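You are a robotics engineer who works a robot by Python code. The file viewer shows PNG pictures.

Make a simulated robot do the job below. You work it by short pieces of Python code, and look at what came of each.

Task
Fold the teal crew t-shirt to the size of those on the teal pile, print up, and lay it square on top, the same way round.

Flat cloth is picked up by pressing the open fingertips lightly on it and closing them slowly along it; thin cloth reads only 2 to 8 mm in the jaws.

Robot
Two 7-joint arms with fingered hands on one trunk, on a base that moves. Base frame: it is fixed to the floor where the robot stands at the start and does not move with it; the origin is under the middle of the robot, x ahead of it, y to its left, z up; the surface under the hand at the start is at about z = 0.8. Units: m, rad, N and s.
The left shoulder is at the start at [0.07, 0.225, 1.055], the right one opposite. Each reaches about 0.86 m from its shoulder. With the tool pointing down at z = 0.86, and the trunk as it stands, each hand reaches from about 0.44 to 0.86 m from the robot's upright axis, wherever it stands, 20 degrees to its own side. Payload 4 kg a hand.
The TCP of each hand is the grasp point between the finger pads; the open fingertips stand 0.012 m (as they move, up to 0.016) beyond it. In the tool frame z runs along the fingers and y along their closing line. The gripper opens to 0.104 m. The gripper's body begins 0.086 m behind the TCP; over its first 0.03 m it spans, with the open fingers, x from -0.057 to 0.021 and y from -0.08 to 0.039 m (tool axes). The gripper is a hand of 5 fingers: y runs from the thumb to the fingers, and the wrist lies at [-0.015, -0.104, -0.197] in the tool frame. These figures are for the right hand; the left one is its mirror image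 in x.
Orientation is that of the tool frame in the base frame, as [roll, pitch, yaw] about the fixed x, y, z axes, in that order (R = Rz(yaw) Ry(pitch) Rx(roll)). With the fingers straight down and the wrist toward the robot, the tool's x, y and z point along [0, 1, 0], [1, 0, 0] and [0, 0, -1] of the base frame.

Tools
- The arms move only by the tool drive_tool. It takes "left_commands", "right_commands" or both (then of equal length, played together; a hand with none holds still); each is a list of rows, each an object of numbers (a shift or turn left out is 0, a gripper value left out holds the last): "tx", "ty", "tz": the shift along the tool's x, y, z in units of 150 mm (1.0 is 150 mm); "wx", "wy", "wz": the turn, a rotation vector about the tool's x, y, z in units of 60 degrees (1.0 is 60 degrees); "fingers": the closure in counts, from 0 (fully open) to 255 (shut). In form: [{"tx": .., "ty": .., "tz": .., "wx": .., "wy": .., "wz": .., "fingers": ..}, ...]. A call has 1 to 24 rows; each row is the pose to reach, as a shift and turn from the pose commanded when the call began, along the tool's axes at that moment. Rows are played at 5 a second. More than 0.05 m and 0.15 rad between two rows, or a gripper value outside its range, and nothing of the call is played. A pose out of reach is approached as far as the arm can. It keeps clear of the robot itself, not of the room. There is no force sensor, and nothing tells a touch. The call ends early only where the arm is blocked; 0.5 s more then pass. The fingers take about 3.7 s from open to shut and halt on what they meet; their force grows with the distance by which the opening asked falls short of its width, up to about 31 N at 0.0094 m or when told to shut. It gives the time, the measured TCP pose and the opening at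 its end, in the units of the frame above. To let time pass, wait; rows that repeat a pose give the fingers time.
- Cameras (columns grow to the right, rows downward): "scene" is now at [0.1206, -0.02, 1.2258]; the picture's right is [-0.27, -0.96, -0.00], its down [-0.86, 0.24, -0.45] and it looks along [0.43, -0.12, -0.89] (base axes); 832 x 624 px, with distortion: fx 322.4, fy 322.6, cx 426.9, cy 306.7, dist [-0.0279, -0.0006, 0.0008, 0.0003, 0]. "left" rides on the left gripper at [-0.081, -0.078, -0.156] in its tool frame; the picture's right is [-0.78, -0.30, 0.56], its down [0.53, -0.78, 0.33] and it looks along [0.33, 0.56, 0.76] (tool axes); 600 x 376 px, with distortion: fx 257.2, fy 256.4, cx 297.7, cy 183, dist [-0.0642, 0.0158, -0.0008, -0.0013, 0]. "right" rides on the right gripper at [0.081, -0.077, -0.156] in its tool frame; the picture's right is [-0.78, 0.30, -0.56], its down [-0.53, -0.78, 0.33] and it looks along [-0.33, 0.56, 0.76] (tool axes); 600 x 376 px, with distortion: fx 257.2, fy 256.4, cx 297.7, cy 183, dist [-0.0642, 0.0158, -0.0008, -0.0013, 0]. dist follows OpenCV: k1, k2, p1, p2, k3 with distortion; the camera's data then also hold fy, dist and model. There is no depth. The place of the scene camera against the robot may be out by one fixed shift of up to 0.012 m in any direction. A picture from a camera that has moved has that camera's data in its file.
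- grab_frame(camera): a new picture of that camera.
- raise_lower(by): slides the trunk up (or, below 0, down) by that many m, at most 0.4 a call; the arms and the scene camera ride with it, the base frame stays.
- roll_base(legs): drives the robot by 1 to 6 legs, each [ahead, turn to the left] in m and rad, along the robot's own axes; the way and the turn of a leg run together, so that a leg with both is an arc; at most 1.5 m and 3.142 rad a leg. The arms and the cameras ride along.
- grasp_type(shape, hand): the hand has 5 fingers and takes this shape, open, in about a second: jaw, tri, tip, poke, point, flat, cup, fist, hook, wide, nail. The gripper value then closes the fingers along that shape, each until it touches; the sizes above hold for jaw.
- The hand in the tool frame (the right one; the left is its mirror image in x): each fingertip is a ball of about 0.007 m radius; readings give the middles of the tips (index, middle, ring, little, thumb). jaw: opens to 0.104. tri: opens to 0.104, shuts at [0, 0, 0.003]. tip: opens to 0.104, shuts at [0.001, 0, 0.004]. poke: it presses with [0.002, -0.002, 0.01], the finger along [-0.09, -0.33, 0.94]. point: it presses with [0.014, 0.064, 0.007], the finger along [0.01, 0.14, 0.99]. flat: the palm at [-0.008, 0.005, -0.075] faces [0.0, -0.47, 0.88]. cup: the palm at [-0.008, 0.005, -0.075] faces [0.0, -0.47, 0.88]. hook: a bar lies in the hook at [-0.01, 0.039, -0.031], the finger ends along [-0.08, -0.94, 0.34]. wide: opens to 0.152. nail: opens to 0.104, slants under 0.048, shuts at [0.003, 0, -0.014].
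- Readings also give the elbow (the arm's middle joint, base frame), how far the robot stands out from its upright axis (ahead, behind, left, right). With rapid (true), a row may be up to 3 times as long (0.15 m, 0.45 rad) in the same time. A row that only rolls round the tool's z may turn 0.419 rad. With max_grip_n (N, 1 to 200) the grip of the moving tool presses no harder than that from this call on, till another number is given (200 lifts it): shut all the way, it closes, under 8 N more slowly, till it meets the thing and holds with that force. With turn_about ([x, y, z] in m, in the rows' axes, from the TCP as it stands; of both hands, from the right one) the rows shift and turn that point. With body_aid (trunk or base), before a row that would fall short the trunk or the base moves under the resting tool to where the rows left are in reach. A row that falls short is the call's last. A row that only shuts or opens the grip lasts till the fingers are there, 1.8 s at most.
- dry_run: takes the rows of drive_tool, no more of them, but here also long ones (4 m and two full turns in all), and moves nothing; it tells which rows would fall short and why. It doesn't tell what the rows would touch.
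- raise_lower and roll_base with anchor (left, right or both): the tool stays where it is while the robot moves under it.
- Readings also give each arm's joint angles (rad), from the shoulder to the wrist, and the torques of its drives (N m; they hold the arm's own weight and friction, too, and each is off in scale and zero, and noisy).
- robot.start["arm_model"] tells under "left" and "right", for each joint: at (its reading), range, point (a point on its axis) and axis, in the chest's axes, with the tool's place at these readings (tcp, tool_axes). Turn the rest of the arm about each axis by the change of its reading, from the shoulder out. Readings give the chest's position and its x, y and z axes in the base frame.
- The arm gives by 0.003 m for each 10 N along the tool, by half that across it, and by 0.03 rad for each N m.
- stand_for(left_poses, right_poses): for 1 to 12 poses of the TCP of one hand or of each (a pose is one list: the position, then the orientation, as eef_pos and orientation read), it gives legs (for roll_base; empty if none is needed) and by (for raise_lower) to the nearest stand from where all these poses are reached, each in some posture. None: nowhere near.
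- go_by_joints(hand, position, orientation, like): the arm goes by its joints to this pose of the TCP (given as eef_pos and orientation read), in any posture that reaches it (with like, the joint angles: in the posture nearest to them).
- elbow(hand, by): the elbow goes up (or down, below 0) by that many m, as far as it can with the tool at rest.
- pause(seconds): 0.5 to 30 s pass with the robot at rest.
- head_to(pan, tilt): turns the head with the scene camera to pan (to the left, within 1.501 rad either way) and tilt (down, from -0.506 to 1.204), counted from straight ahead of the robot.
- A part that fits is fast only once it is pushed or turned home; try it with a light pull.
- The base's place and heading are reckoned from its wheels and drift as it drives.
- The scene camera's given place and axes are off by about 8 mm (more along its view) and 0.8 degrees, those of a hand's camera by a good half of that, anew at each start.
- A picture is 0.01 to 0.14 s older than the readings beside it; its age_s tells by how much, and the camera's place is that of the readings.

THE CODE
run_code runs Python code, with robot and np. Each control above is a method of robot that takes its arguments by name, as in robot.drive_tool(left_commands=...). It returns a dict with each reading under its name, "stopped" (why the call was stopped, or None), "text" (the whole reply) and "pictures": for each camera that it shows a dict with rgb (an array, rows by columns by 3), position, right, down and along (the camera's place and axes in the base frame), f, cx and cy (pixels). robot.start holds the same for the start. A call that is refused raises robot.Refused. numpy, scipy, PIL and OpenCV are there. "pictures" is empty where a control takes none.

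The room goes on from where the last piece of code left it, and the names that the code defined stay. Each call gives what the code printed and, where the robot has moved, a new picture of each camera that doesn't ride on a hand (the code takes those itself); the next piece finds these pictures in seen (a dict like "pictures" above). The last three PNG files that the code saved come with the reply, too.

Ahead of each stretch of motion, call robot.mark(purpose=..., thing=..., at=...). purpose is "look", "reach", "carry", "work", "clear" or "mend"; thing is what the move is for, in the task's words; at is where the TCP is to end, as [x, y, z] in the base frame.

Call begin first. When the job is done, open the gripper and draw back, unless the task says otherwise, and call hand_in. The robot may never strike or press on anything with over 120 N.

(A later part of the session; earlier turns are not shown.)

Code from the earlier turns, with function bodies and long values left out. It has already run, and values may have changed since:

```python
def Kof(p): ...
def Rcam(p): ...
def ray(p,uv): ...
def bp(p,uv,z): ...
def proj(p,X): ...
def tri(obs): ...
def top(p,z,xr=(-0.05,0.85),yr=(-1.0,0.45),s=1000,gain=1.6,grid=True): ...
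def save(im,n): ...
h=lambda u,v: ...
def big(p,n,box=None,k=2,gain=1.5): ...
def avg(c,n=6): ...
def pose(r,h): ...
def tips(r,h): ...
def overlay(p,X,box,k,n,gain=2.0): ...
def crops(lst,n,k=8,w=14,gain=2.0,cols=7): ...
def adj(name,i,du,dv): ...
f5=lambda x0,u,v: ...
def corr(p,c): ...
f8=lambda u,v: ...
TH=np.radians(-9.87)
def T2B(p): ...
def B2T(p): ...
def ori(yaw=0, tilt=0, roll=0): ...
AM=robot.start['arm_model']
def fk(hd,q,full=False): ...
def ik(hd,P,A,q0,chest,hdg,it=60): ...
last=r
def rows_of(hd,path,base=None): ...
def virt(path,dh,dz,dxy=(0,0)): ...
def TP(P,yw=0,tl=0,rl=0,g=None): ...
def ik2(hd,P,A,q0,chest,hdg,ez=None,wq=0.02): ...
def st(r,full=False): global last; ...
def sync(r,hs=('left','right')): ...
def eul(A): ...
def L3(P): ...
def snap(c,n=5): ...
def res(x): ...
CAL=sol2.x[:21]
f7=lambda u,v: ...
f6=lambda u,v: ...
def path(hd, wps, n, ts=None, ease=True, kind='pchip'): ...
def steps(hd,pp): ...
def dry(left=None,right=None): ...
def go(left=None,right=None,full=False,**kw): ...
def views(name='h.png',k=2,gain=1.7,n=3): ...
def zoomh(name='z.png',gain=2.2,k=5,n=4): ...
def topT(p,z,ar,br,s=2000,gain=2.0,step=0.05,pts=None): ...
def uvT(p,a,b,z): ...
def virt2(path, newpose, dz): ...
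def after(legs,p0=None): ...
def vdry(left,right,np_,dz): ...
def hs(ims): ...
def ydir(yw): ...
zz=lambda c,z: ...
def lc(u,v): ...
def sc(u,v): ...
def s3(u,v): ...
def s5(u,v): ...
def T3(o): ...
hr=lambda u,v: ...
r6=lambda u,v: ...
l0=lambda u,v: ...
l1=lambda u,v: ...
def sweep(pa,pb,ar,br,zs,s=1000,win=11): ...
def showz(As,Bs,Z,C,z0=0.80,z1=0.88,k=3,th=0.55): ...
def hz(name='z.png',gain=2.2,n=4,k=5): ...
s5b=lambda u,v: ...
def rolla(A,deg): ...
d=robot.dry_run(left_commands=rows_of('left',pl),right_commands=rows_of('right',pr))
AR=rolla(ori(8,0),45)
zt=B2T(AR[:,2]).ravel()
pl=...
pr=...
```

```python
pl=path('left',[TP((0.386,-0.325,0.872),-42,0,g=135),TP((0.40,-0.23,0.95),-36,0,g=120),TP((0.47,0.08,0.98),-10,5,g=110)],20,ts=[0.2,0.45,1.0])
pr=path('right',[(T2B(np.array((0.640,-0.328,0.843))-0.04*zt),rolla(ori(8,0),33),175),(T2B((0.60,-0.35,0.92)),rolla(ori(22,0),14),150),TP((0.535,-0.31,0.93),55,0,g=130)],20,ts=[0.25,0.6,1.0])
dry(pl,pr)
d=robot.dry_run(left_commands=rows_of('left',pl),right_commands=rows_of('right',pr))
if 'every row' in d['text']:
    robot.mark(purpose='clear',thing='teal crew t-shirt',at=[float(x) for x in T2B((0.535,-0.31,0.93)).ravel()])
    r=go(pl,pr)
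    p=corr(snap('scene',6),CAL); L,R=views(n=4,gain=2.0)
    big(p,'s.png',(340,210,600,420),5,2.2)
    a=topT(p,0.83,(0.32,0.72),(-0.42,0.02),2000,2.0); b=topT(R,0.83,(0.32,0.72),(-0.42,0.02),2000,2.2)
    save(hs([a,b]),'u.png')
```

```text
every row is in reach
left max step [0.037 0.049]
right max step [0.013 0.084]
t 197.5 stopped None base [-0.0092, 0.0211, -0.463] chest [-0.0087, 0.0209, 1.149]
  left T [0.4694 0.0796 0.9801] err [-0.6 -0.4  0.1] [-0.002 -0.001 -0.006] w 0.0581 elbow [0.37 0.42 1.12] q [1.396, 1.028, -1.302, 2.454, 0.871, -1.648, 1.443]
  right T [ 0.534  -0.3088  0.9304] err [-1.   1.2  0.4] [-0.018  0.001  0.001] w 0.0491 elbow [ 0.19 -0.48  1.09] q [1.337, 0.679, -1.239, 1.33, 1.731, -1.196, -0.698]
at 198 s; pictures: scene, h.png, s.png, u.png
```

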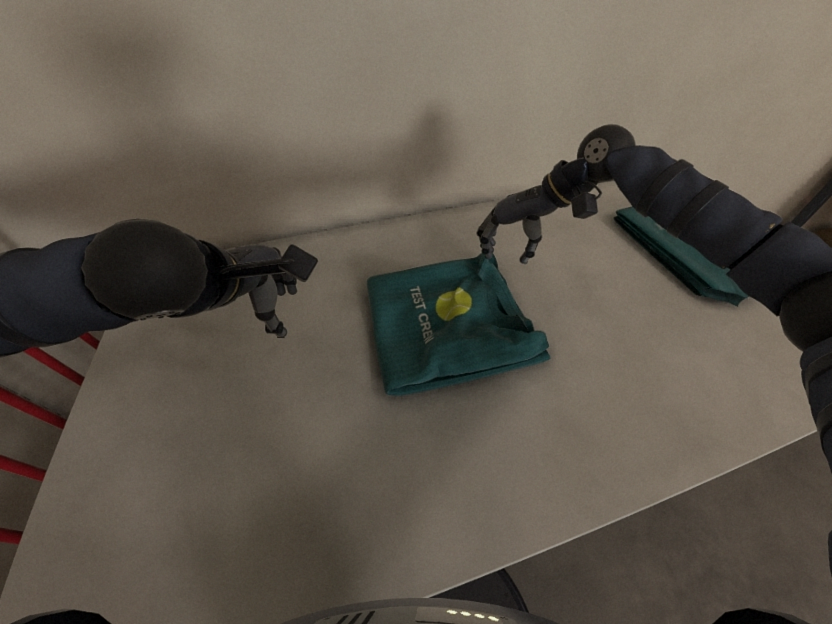

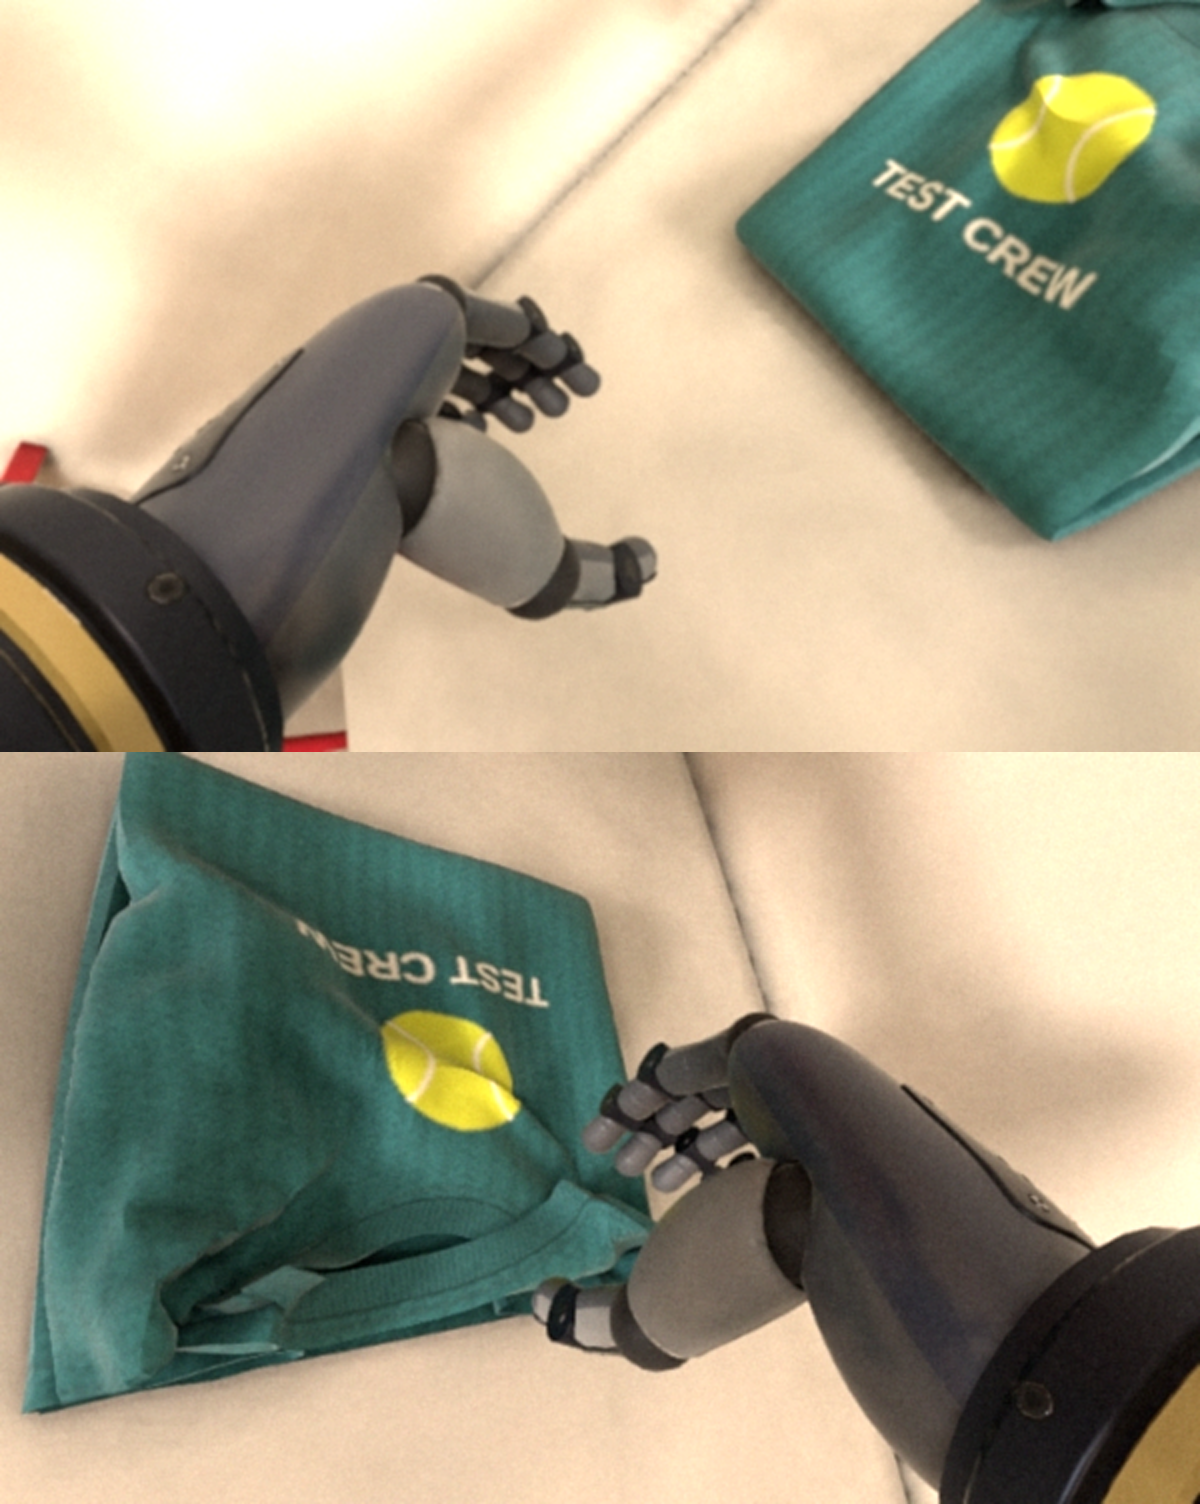

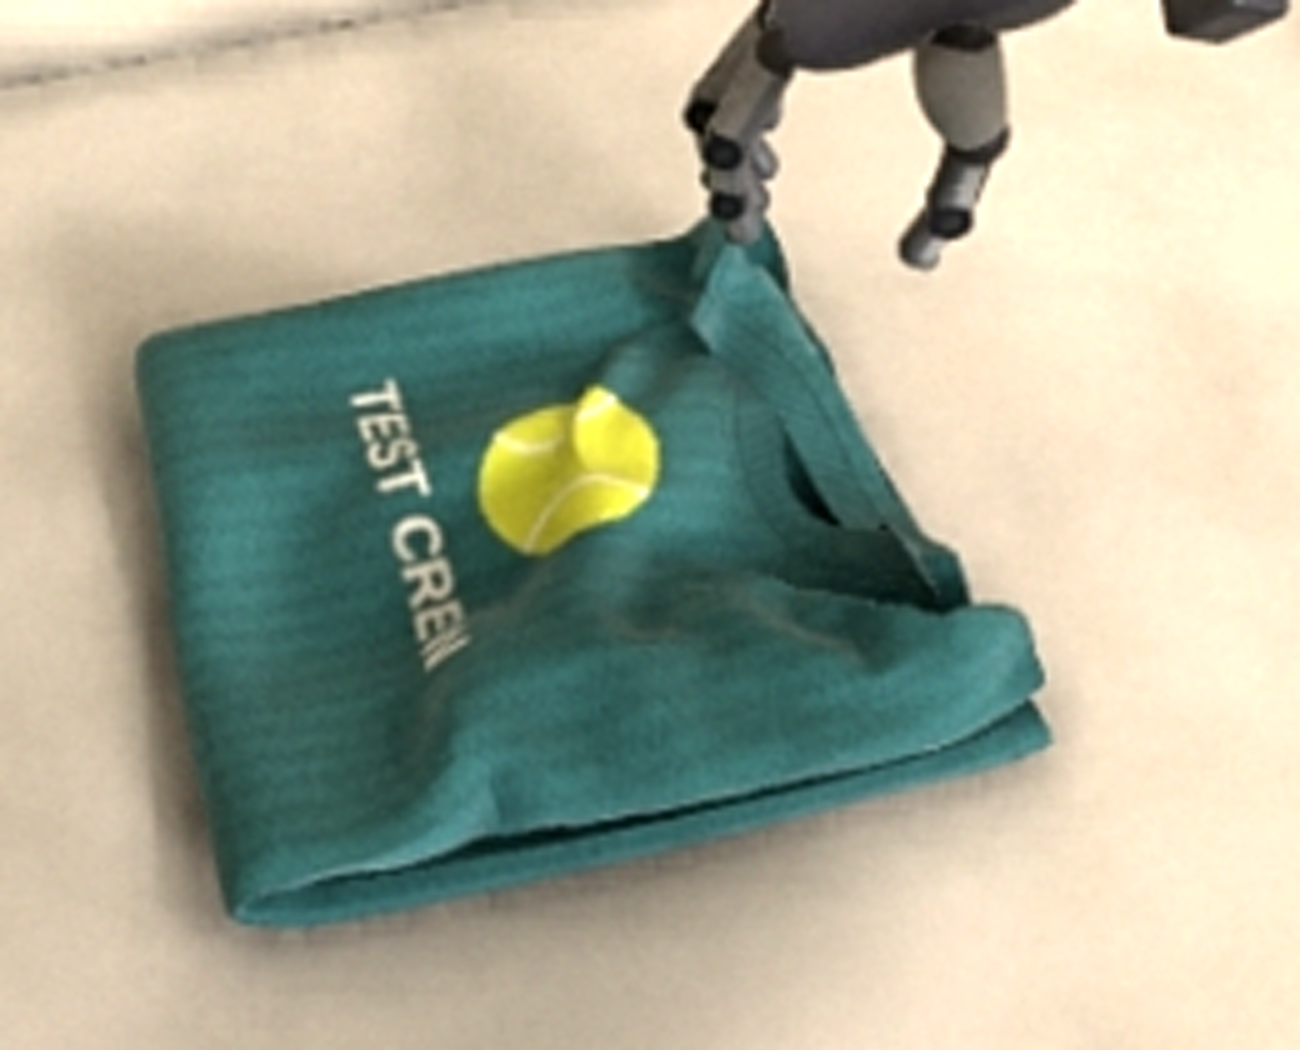

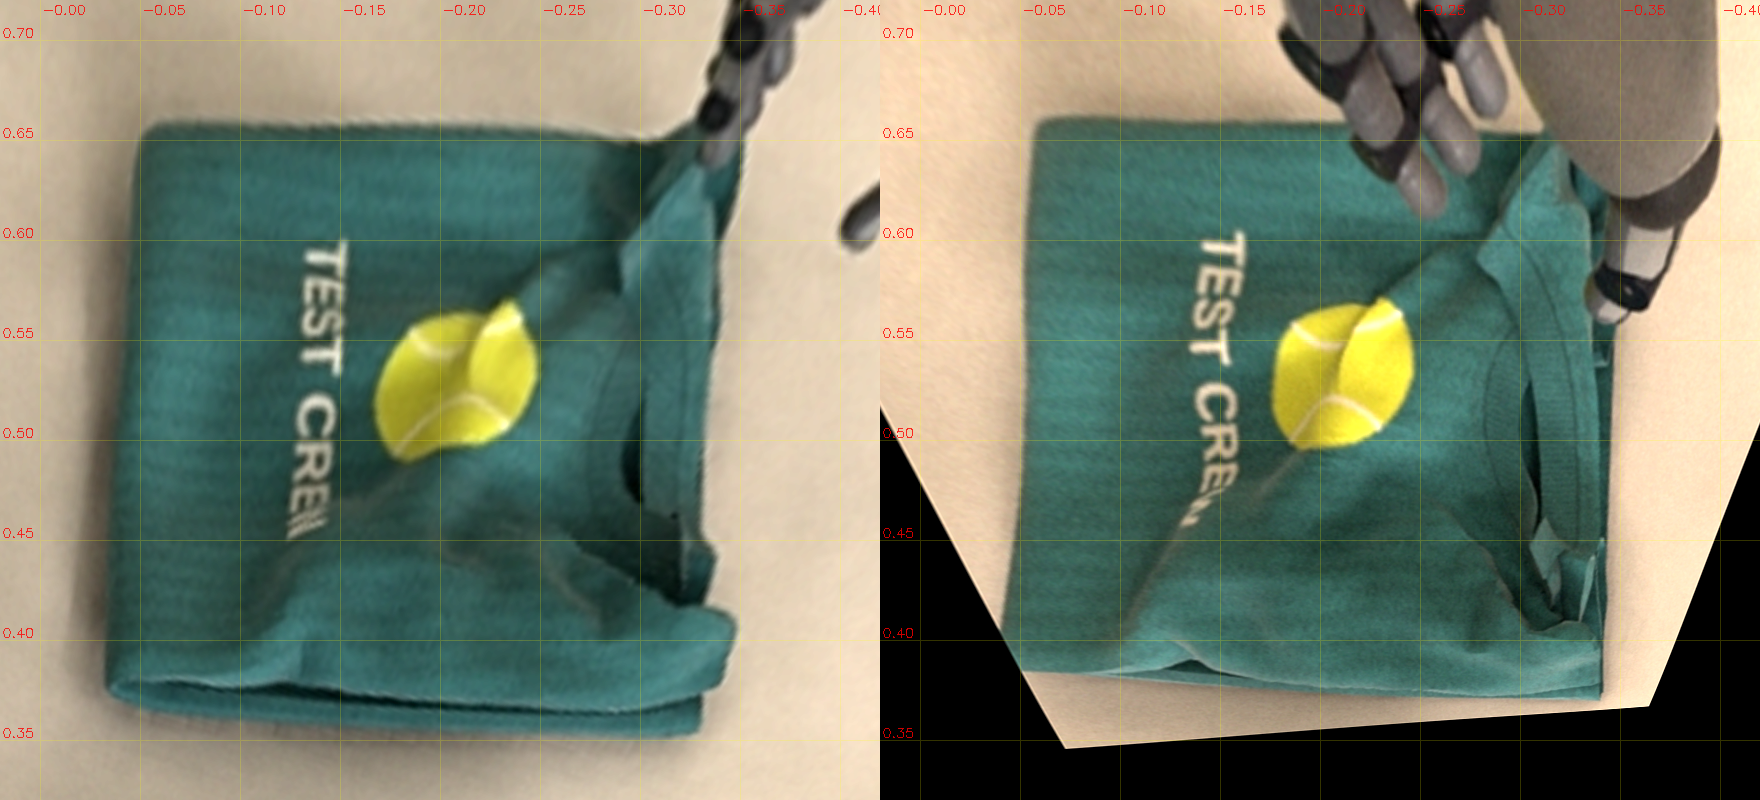

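```python
big(R,'r.png',(60,190,340,345),5,2.4)
big(p,'s.png',(450,240,560,360),9,2.6)
a=showz(*sweep(p,R,(0.36,0.67),(-0.36,-0.04),np.arange(0.80,0.875,0.002),win=14),th=0.5)
save(a,'u.png')
```

```text
at 198 s; pictures: r.png, s.png, u.png
```

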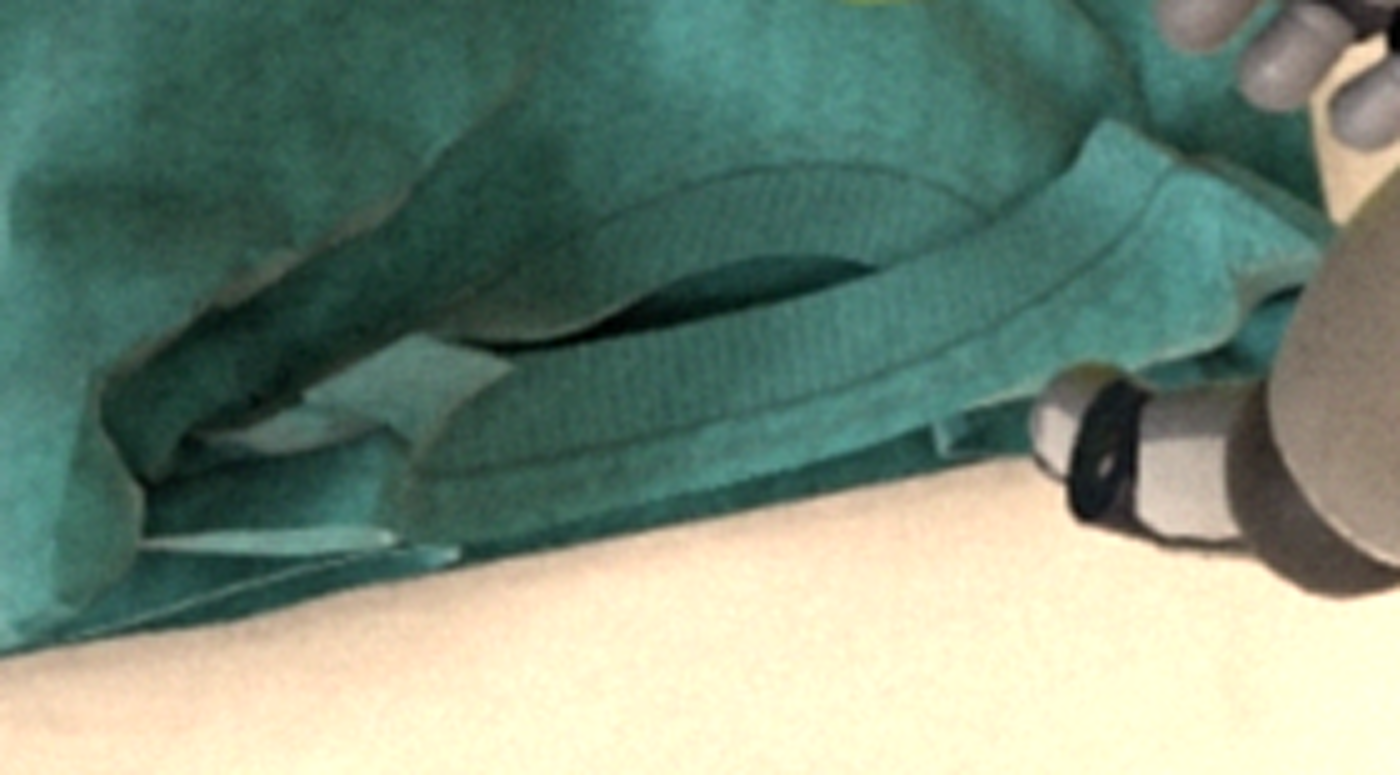

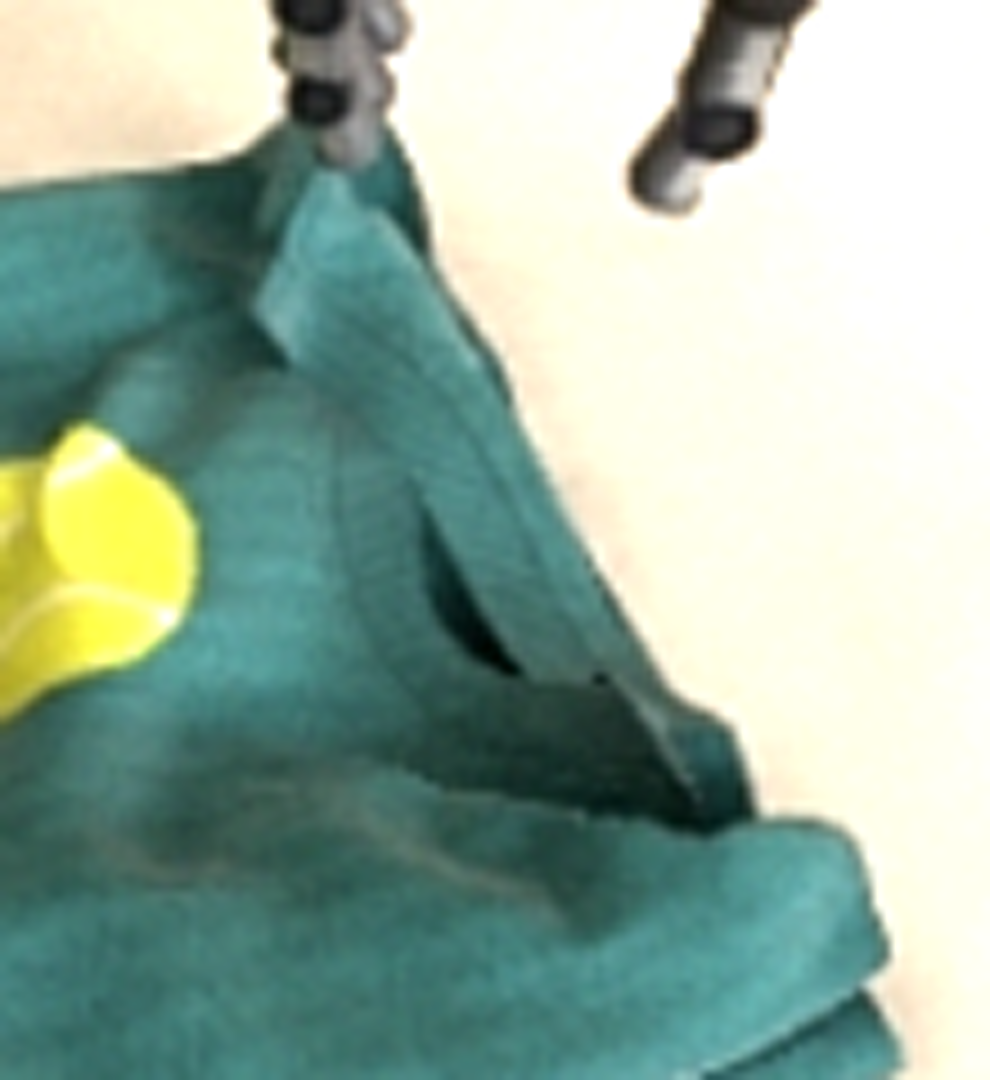

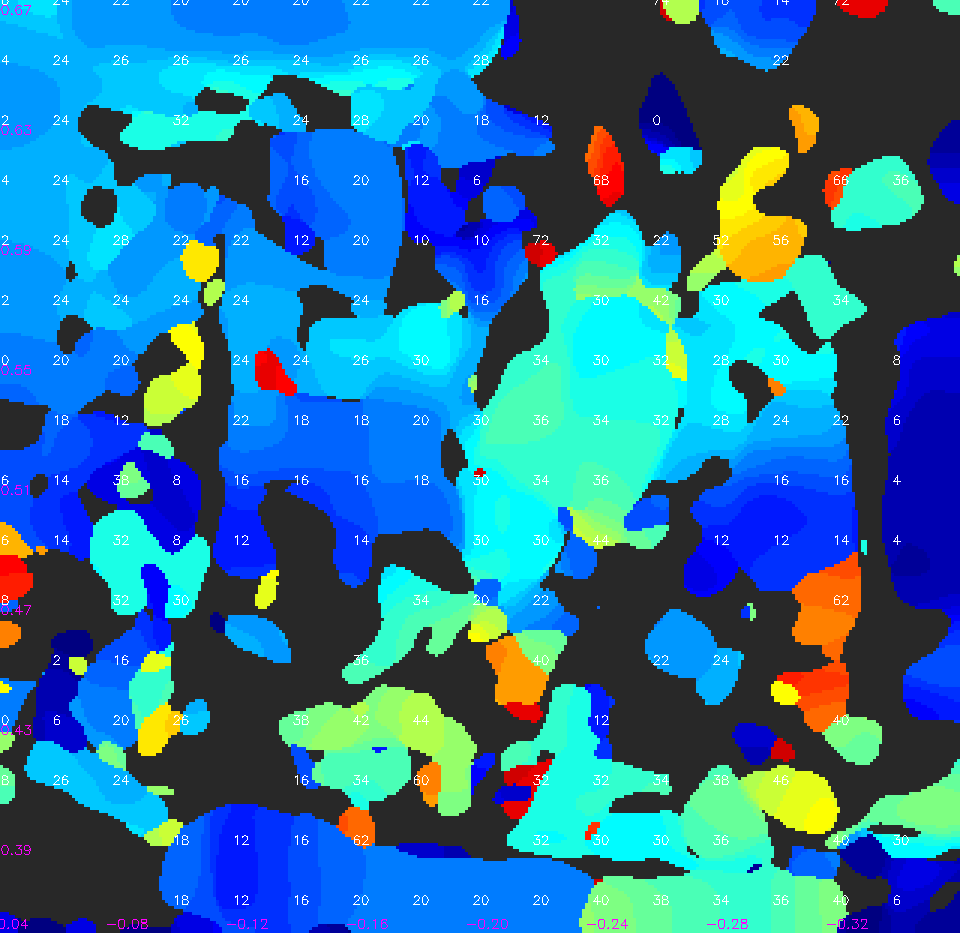

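```python
r5=lambda u,v:(60+(u+.5)/5-.5,190+(v+.5)/5-.5); s9=lambda u,v:(450+(u+.5)/9-.5,240+(v+.5)/9-.5)
print('far tip',T3(tri([(R,r5(1110,122)),(p,s9(255,308))])))
print('near tip',T3(tri([(R,r5(513,367)),(p,s9(605,680))])))
print('front collar',T3(tri([(R,r5(790,255)),(p,s9(425,560))])))
yw=62; off=0.033*ydir(yw)+np.array([0.0026*np.sin(np.radians(yw)),-0.0026*np.cos(np.radians(yw)),0])
def FP(a,b,zb,tl=-8): return TP((a-off[0],b-off[1],zb+0.011-0.033*np.sin(np.radians(tl))),yw,tl,g=130)
pr=path('right',[FP(0.578,-0.256,0.865),FP(0.578,-0.256,0.834),FP(0.576,-0.295,0.831),FP(0.568,-0.335,0.831),FP(0.558,-0.385,0.818)],22,ts=[0.2,0.36,0.56,0.76,1.0],ease=False)
dry(None,pr)
```

```text
far tip (array([ 0.581, -0.282,  0.846]), [0.0007, 0.0007])
near tip (array([ 0.46 , -0.314,  0.835]), [0.0017, 0.0017])
front collar (array([ 0.514, -0.3  ,  0.821]), [0.0013, 0.0013])
every row is in reach
right max step [0.017 0.064]
at 198 s; pictures: scene
```

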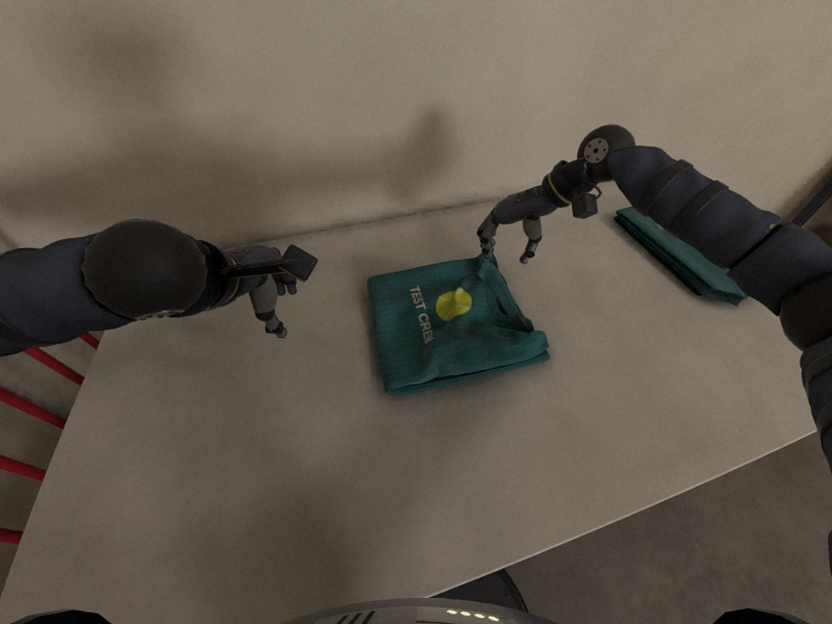

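```python
robot.mark(purpose='work',thing='teal crew t-shirt',at=[float(x) for x in pr[-1][0]])
prs=pr
r=go(None,prs[:16])
p=corr(snap('scene',6),CAL); R=corr(snap('right',4),CAL)
big(p,'s.png',(350,220,580,410),5,2.3); big(R,'r.png',(60,100,400,376),3,2.3)
```

```text
t 201.2 stopped None base [-0.0092, 0.0211, -0.463] chest [-0.0086, 0.0213, 1.1491]
  left T [0.4693 0.0799 0.9799] err [-0.7 -0.1 -0.1] [-0.002  0.    -0.004] w 0.0581 elbow [0.37 0.42 1.12] q [1.396, 1.026, -1.302, 2.454, 0.869, -1.648, 1.443]
  right T [ 0.551  -0.3565  0.8474] err [-0.7 -0.3  0.8] [-0.02   0.003  0.001] w 0.0491 elbow [ 0.22 -0.44  1.08] q [1.299, 0.541, -1.312, 0.974, 1.726, -1.257, -1.04]
at 201 s; pictures: scene, s.png, r.png
```

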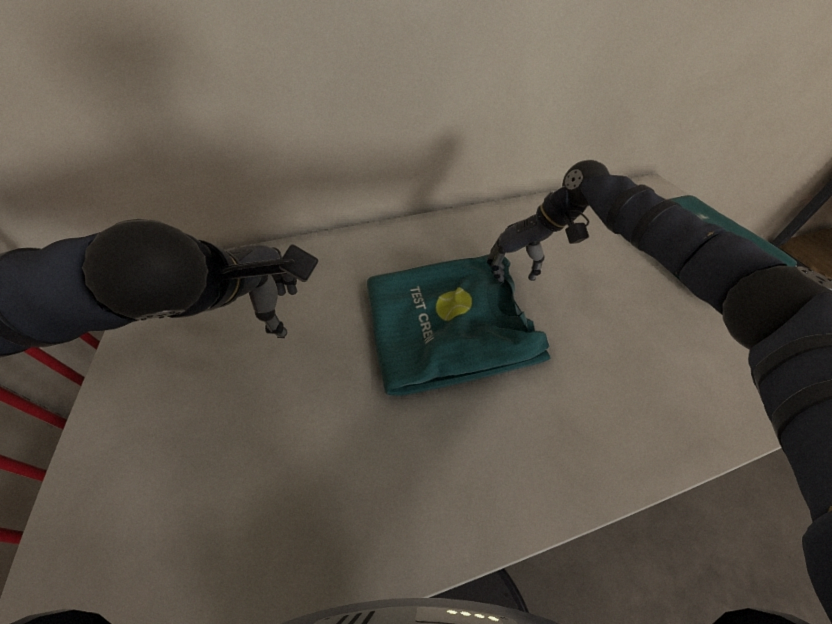

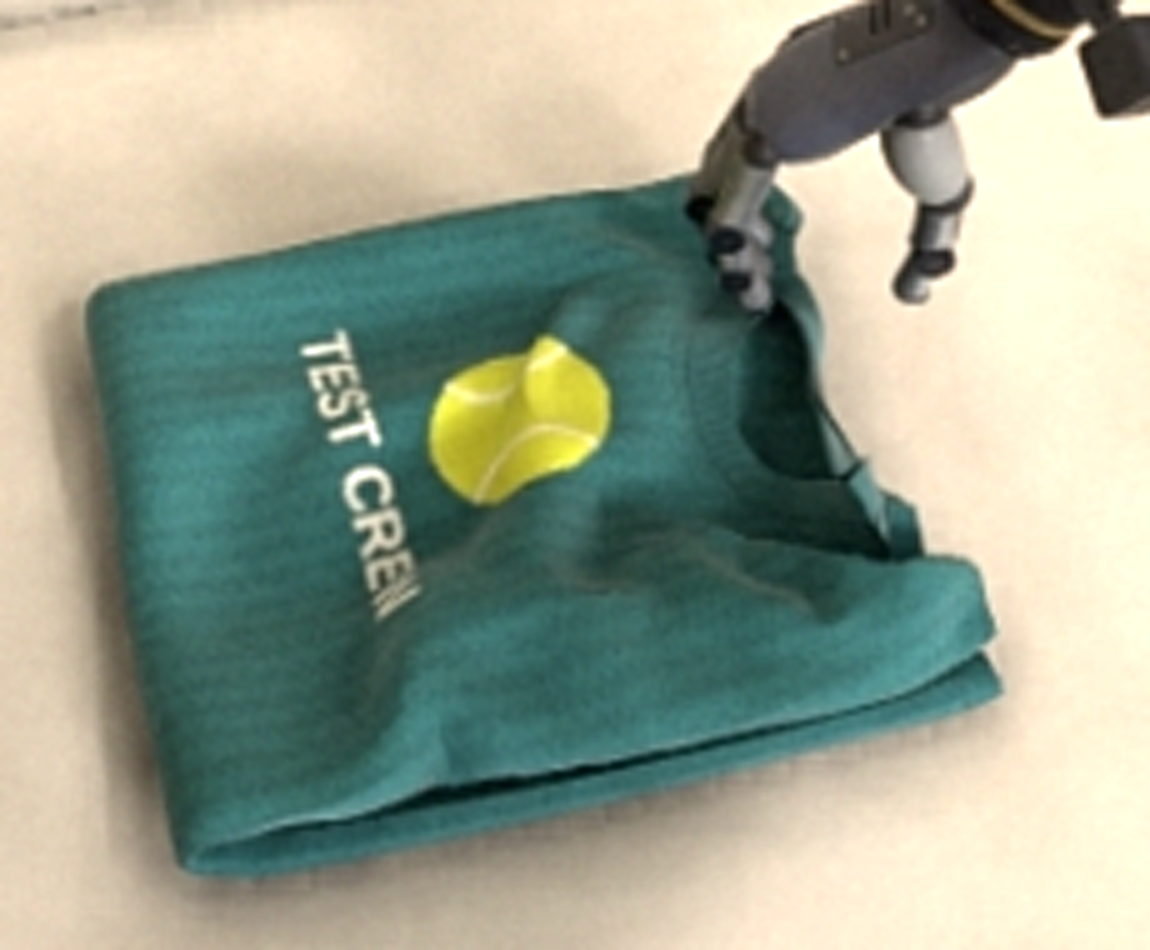

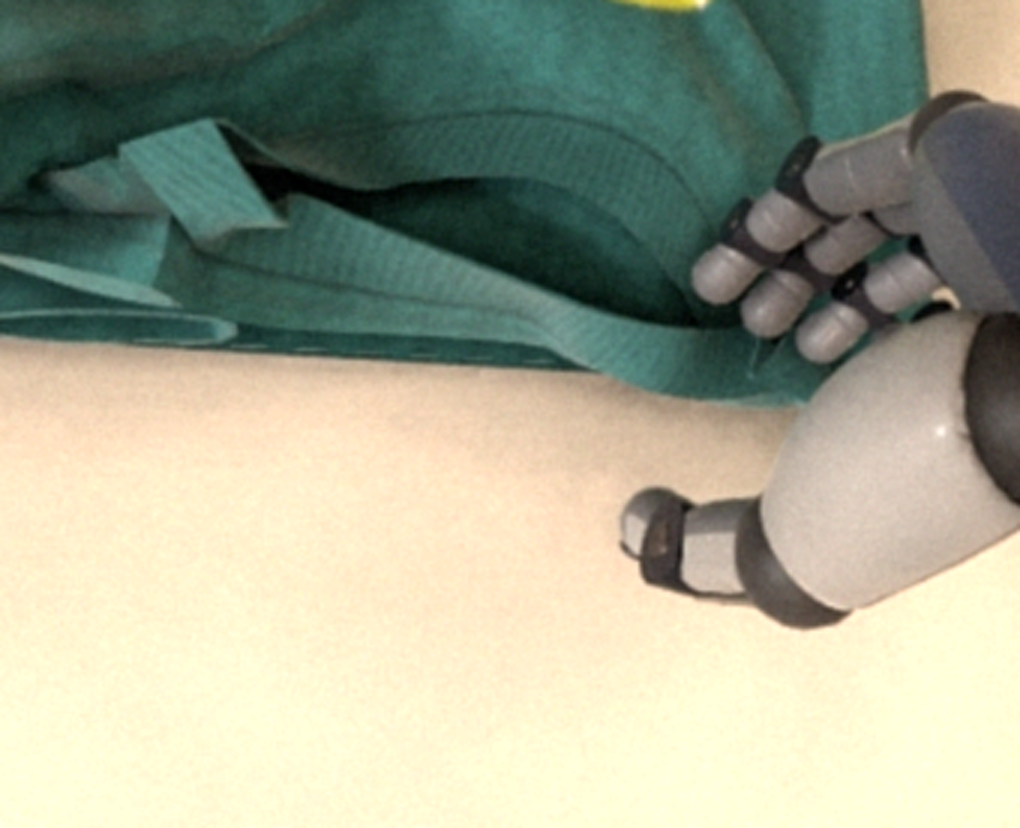

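```python
pr=path('right',[FP(0.560,-0.338,0.828),FP(0.525,-0.334,0.820),FP(0.490,-0.334,0.819),FP(0.474,-0.352,0.819),FP(0.470,-0.385,0.816)],15,ease=False)
dry(None,pr)
robot.mark(purpose='work',thing='teal crew t-shirt',at=[float(x) for x in pr[-1][0]])
r=go(None,pr)
p=corr(snap('scene',6),CAL); R=corr(snap('right',4),CAL)
big(p,'s.png',(350,220,580,410),5,2.3); big(R,'r.png',(60,60,440,346),3,2.3)
```

```text
every row is in reach
right max step [0.011 0.   ]
t 204.8 stopped None base [-0.0092, 0.0211, -0.463] chest [-0.0087, 0.0211, 1.1495]
  left T [0.4694 0.0797 0.98  ] err [-0.6 -0.3  0. ] [-0.002  0.    -0.004] w 0.0581 elbow [0.37 0.42 1.12] q [1.396, 1.026, -1.304, 2.454, 0.869, -1.648, 1.443]
  right T [ 0.4512 -0.4132  0.8333] err [-1.  -0.3  1.7] [-0.019  0.002  0.001] w 0.0491 elbow [ 0.12 -0.51  1.07] q [1.183, 0.892, -1.285, 1.358, 1.749, -1.215, -1.025]
at 205 s; pictures: scene, s.png, r.png
```

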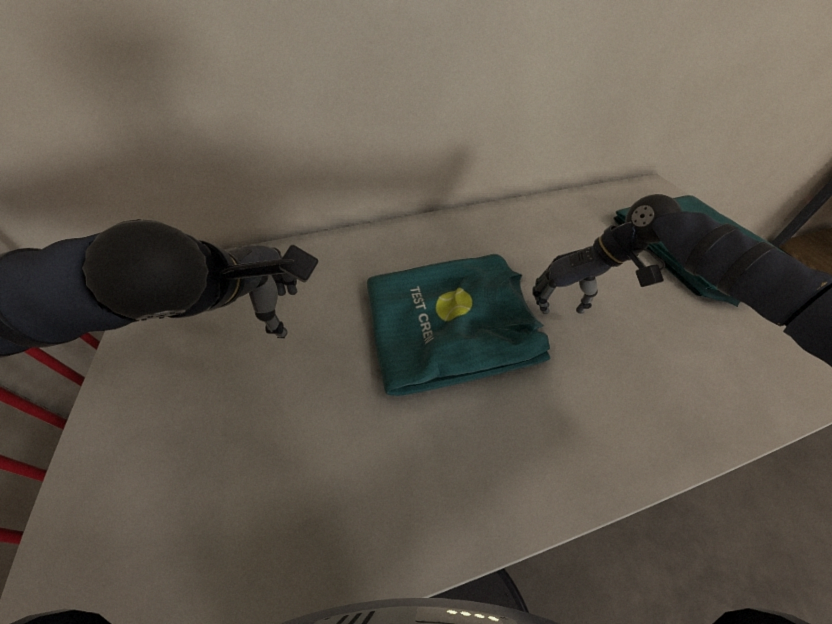

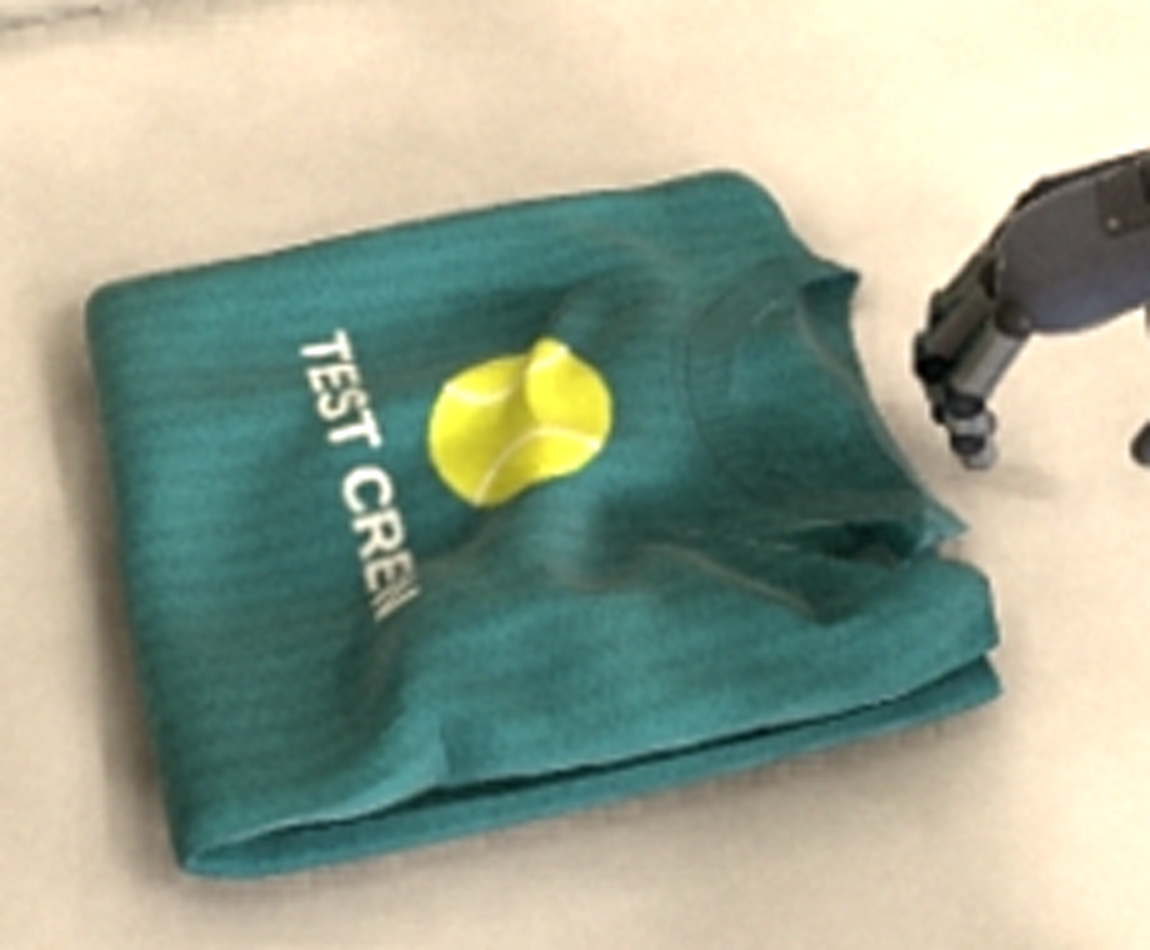

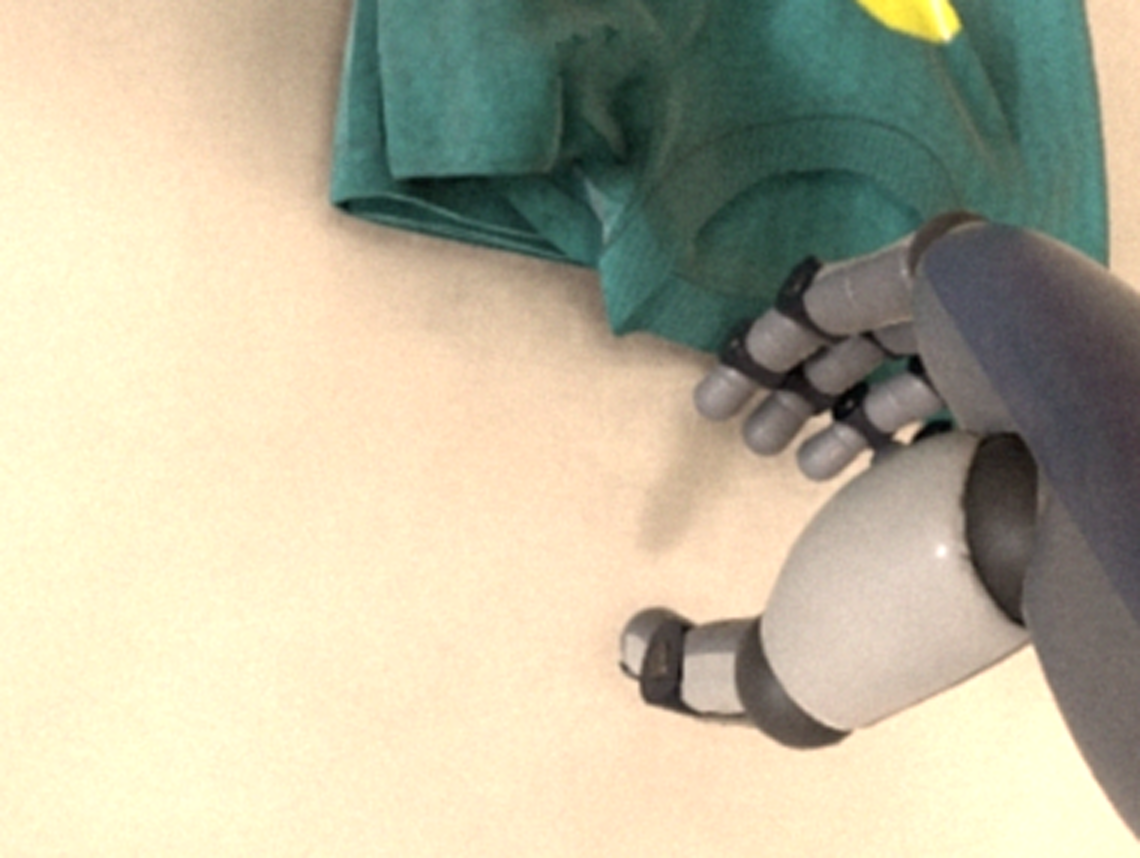

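```python
a=topT(p,0.82,(0.32,0.72),(-0.42,0.02),2000,2.0); b=topT(R,0.82,(0.32,0.72),(-0.42,0.02),2000,2.2)
save(hs([a,b]),'u.png')
print(robot.start['arm_model']['left'])
print([ (k,last[k]) for k in last if k not in('pictures','text')])
```

```text
{'at': [1.27374, 0.32533, -0.60336, 1.69105, 0.64525, -2.01236, 0.68173], 'range': [[-1.15192, 2.96706], [-0.40143, 2.56563], [-2.56563, 2.56563], [0.03491, 2.51327], [-2.86234, 2.86234], [-2.00713, 2.00713], [-3.00197, 3.00197]], 'point': [[0.0698, 0.1551, 0.0001], [0.0698, 0.2251, 0.0001], [0.1595, 0.2567, -0.0274], [0.3771, 0.3198, -0.0768], [0.4261, 0.2681, -0.0049], [0.49, 0.1475, 0.1558], [0.5231, 0.1477, 0.1119]], 'axis': [[0.0, -1.0, 0.0001], [0.2926, 0.0001, 0.9562], [-0.9061, -0.3195, 0.2773], [0.0856, -0.7803, -0.6195], [-0.3027, 0.572, -0.7623], [-0.5025, -0.7755, -0.3823], [-0.6028, -0.0028, 0.7979]], 'slides': [False, False, False, False, False, False, False], 'tcp': [0.5946, 0.1332, -0.0414], 'tool_axes': [[-0.0004, 1.0, 0.0032], [1.0, 0.0003, 0.0012], [0.0012, 0.0032, -1.0]]}
[('stopped', None), ('time', 204.8), ('left_eef_pos', [0.4761, -0.0019, 0.98]), ('left_orientation', [3.054, 0.002, 1.22]), ('left_gripper_width', 0.0581), ('left_shape', 'jaw'), ('left_fingertips', [[-0.0065, 0.0359, 0.0043], [0.0109, 0.0356, 0.0036], [0.0276, 0.0374, -0.0002], [0.0429, 0.0391, -0.0117], [-0.0009, -0.0371, 0.0033]]), ('left_joint angles', [1.396, 1.026, -1.304, 2.454, 0.869, -1.648, 1.443]), ('left_joint torques', [9.89, -0.68, 6.6, 0.77, -0.88, -0.31, -0.04]), ('left_elbow', [0.441, 0.353, 1.122]), ('right_eef_pos', [0.3737, -0.4844, 0.8333]), ('right_orientation', [-2.986, 0.01, 2.482]), ('right_gripper_width', 0.0491), ('right_shape', 'jaw'), ('right_fingertips', [[0.0052, 0.0316, 0.0041], [-0.0111, 0.0317, 0.0045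], [-0.0286, 0.0312, 0.0006], [-0.0426, 0.0351, -0.0114], [-0.0003, -0.0326, 0.0024]]), ('right_joint angles', [1.183, 0.892, -1.285, 1.358, 1.749, -1.215, -1.025]), ('right_joint torques', [16.45, 2.85, 6.83, 1.39, 0.36, 0.37, 0.02]), ('right_elbow', [0.031, -0.523, 1.071]), ("right joints allow a turn about the tool's z of", [3.665, -2.094]), ('trunk travel left (down, up)', [-0.644, 0.296]), ('robot x, y, heading', [-0.0092, 0.0211, -0.463]), ('stands out', [0.64, 0.27, 0.57, 0.54]), ('chest position', [-0.0087, 0.0211, 1.1495]), ('chest axes', [[0.8953, -0.4455, -0.0002], [0.4455, 0.8953, 0.0002], [0.0001, -0.0003, 1.0]]), ('head pan, tilt', [0.002, 0.85])]
at 205 s; pictures: u.png
```

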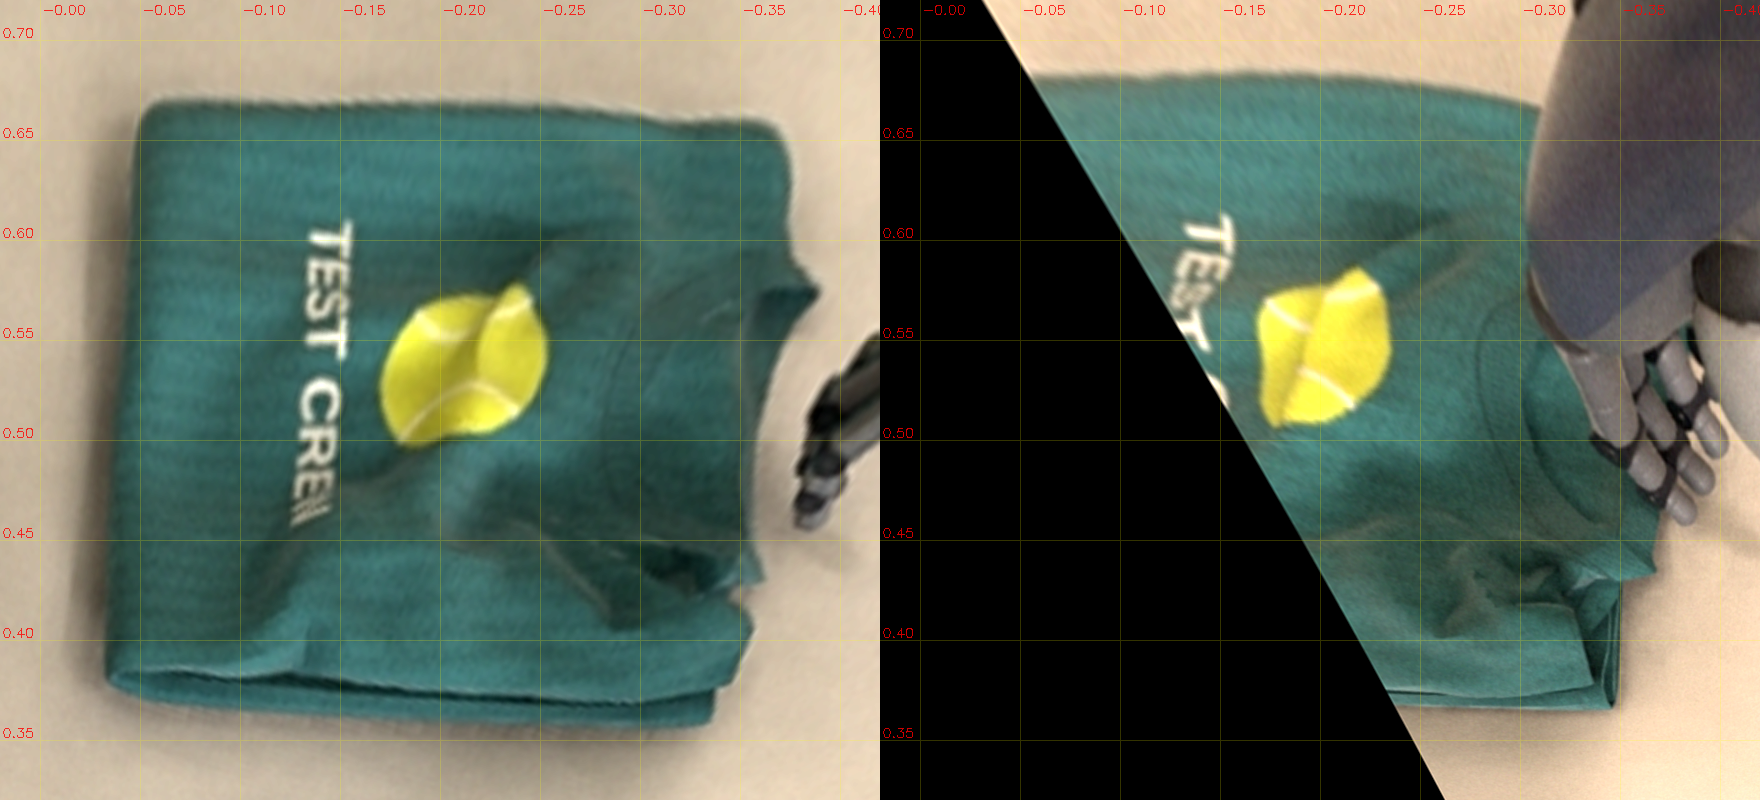

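```python
import itertools
RG={hd:np.array(AM[hd]['range']) for hd in ('left','right')}
def score(hd,wp,base,hdeg,cz,q0):
    ch=T2B((base[0],base[1],cz)).ravel()
    q,e,pts=ik2(hd,wp[0],wp[1],q0,ch,TH+np.radians(hdeg),ez=cz-0.12)
    m=np.minimum(q-RG[hd][:,0],RG[hd][:,1]-q); m[3]=min(m[3],q[3]-0.35)
    return e,m.min(),int(m.argmin()),q,B2T(pts[3]).ravel()
ql=[1.1,0.1,-1.2,1.3,1.8,-1.4,-1.5]; qr=[1.1,0.2,-1.2,1.0,1.8,-1.1,-0.9]
res=[]
for b0,hd_,cz in itertools.product((-0.52,-0.58,-0.64,-0.70),(15,25,35,45),(1.15,1.23,1.30)):
    base=(-0.07,b0)
    l=score('left',TP((0.395,-0.315,0.812),78,0),base,hd_,cz,ql)
    r_=score('right',TP((0.628,-0.318,0.812),92,0),base,hd_,cz,qr)
    res.append((min(l[1]-20*l[0],r_[1]-20*r_[0]),b0,hd_,cz,l,r_))
res.sort(key=lambda x:-x[0])
for s_,b0,hd_,cz,l,r_ in res[:14]: print(round(s_,2),b0,hd_,cz,'L',round(l[0],3),round(l[1],2),l[2],l[3].round(2),l[4].round(2),'R',round(r_[0],3),round(r_[1],2),r_[2],r_[3].round(2),r_[4].round(2))
```

```text
0.24 -0.64 45 1.15 L 0.0 0.24 1 [ 1.18 -0.16 -1.5   1.16  0.55 -1.74  1.85] [ 0.08 -0.27  1.03] R 0.0 0.28 3 [ 1.14  0.45 -0.87  0.63  1.43 -1.08 -0.9 ] [ 0.43 -0.64  1.03]
0.13 -0.58 45 1.15 L 0.0 0.13 1 [ 1.17 -0.27 -1.55  1.16  0.57 -1.8   1.94] [ 0.1  -0.24  1.03] R 0.0 0.57 3 [ 1.07  0.68 -0.99  0.92  1.57 -1.05 -0.82] [ 0.45 -0.66  1.03]
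0.07 -0.58 45 1.23 L 0.0 0.07 1 [ 1.17 -0.33 -1.83  0.98  0.73 -1.56  2.07] [ 0.11 -0.26  1.11] R 0.0 0.34 3 [ 1.11  0.61 -1.33  0.69  1.93 -0.84 -1.04] [ 0.44 -0.63  1.11]
-0.11 -0.52 45 1.15 L 0.007 0.03 1 [ 1.14 -0.37 -1.57  1.14  0.57 -1.85  2.02] [ 0.11 -0.22  1.03] R 0.0 0.75 3 [ 0.98  0.85 -0.95  1.1   1.62 -1.04 -0.82] [ 0.45 -0.66  1.03]
-0.28 -0.52 45 1.23 L 0.015 0.03 1 [ 0.95 -0.37 -1.58  1.02  0.38 -1.72  1.99] [ 0.09 -0.24  1.06] R 0.0 0.57 3 [ 1.03  0.8  -1.28  0.92  1.91 -0.83 -1.02] [ 0.45 -0.64  1.11]
-0.28 -0.64 45 1.23 L 0.0 0.18 1 [ 1.19 -0.22 -1.79  0.99  0.7  -1.5   1.99] [ 0.09 -0.29  1.11] R 0.003 -0.22 3 [ 1.18  0.25 -1.01  0.13  1.72 -0.96 -1.28] [ 0.4  -0.58  1.12]
-0.29 -0.58 45 1.3 L 0.003 0.03 1 [ 0.9  -0.37 -1.61  0.75  0.34 -1.46  1.93] [ 0.08 -0.3   1.11] R 0.003 -0.23 3 [ 1.05  0.32 -1.05  0.12  1.89 -0.91 -1.45] [ 0.4  -0.55  1.15]
-0.52 -0.7 45 1.15 L 0.0 0.32 1 [ 1.18 -0.08 -1.45  1.13  0.52 -1.66  1.75] [ 0.07 -0.31  1.03] R 0.015 -0.22 3 [ 1.31  0.18 -0.95  0.13  1.55 -1.01 -1.11] [ 0.39 -0.61  1.08]
-0.58 -0.52 45 1.3 L 0.031 0.03 1 [ 0.82 -0.37 -1.58  0.89  0.24 -1.56  1.98] [ 0.07 -0.25  1.09] R 0.0 0.28 3 [ 1.09  0.65 -1.69  0.63  2.45 -0.71 -1.37] [ 0.44 -0.59  1.17]
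-0.91 -0.64 45 1.3 L 0.0 0.04 1 [ 1.18 -0.36 -2.17  0.73  0.97 -1.23  2.07] [ 0.11 -0.33  1.17] R 0.034 -0.23 3 [ 1.07  0.24 -0.96  0.12  1.74 -0.84 -1.36] [ 0.39 -0.59  1.16]
-1.02 -0.7 45 1.23 L 0.0 0.27 1 [ 1.19 -0.14 -1.74  0.95  0.68 -1.42  1.89] [ 0.08 -0.32  1.11] R 0.04 -0.22 3 [ 1.19  0.17 -0.89  0.13  1.55 -0.89 -1.2 ] [ 0.39 -0.62  1.12]
-1.63 -0.7 45 1.3 L 0.0 0.11 1 [ 1.19 -0.29 -2.15  0.68  0.97 -1.15  1.97] [ 0.1  -0.37  1.17] R 0.07 -0.22 3 [ 1.09  0.16 -0.91  0.13  1.62 -0.77 -1.27] [ 0.37 -0.63  1.16]
-2.45 -0.52 15 1.23 L 0.124 0.03 2 [ 1.72 -0.12 -2.54  1.83  1.23 -1.25 -2.97] [ 0.27 -0.25  1.26] R 0.064 -0.22 3 [ 1.22 -0.14 -1.3   0.13  1.87 -0.95 -1.37] [ 0.33 -0.58  1.12]
-2.56 -0.52 15 1.15 L 0.129 0.03 2 [ 1.96 -0.17 -2.54  1.98  1.36 -1.17 -2.97] [ 0.25 -0.27  1.26] R 0.039 -0.22 3 [ 1.33 -0.14 -1.26  0.13  1.83 -1.08 -1.29] [ 0.34 -0.57  1.08]
at 205 s; pictures: none, as the robot has not moved
```

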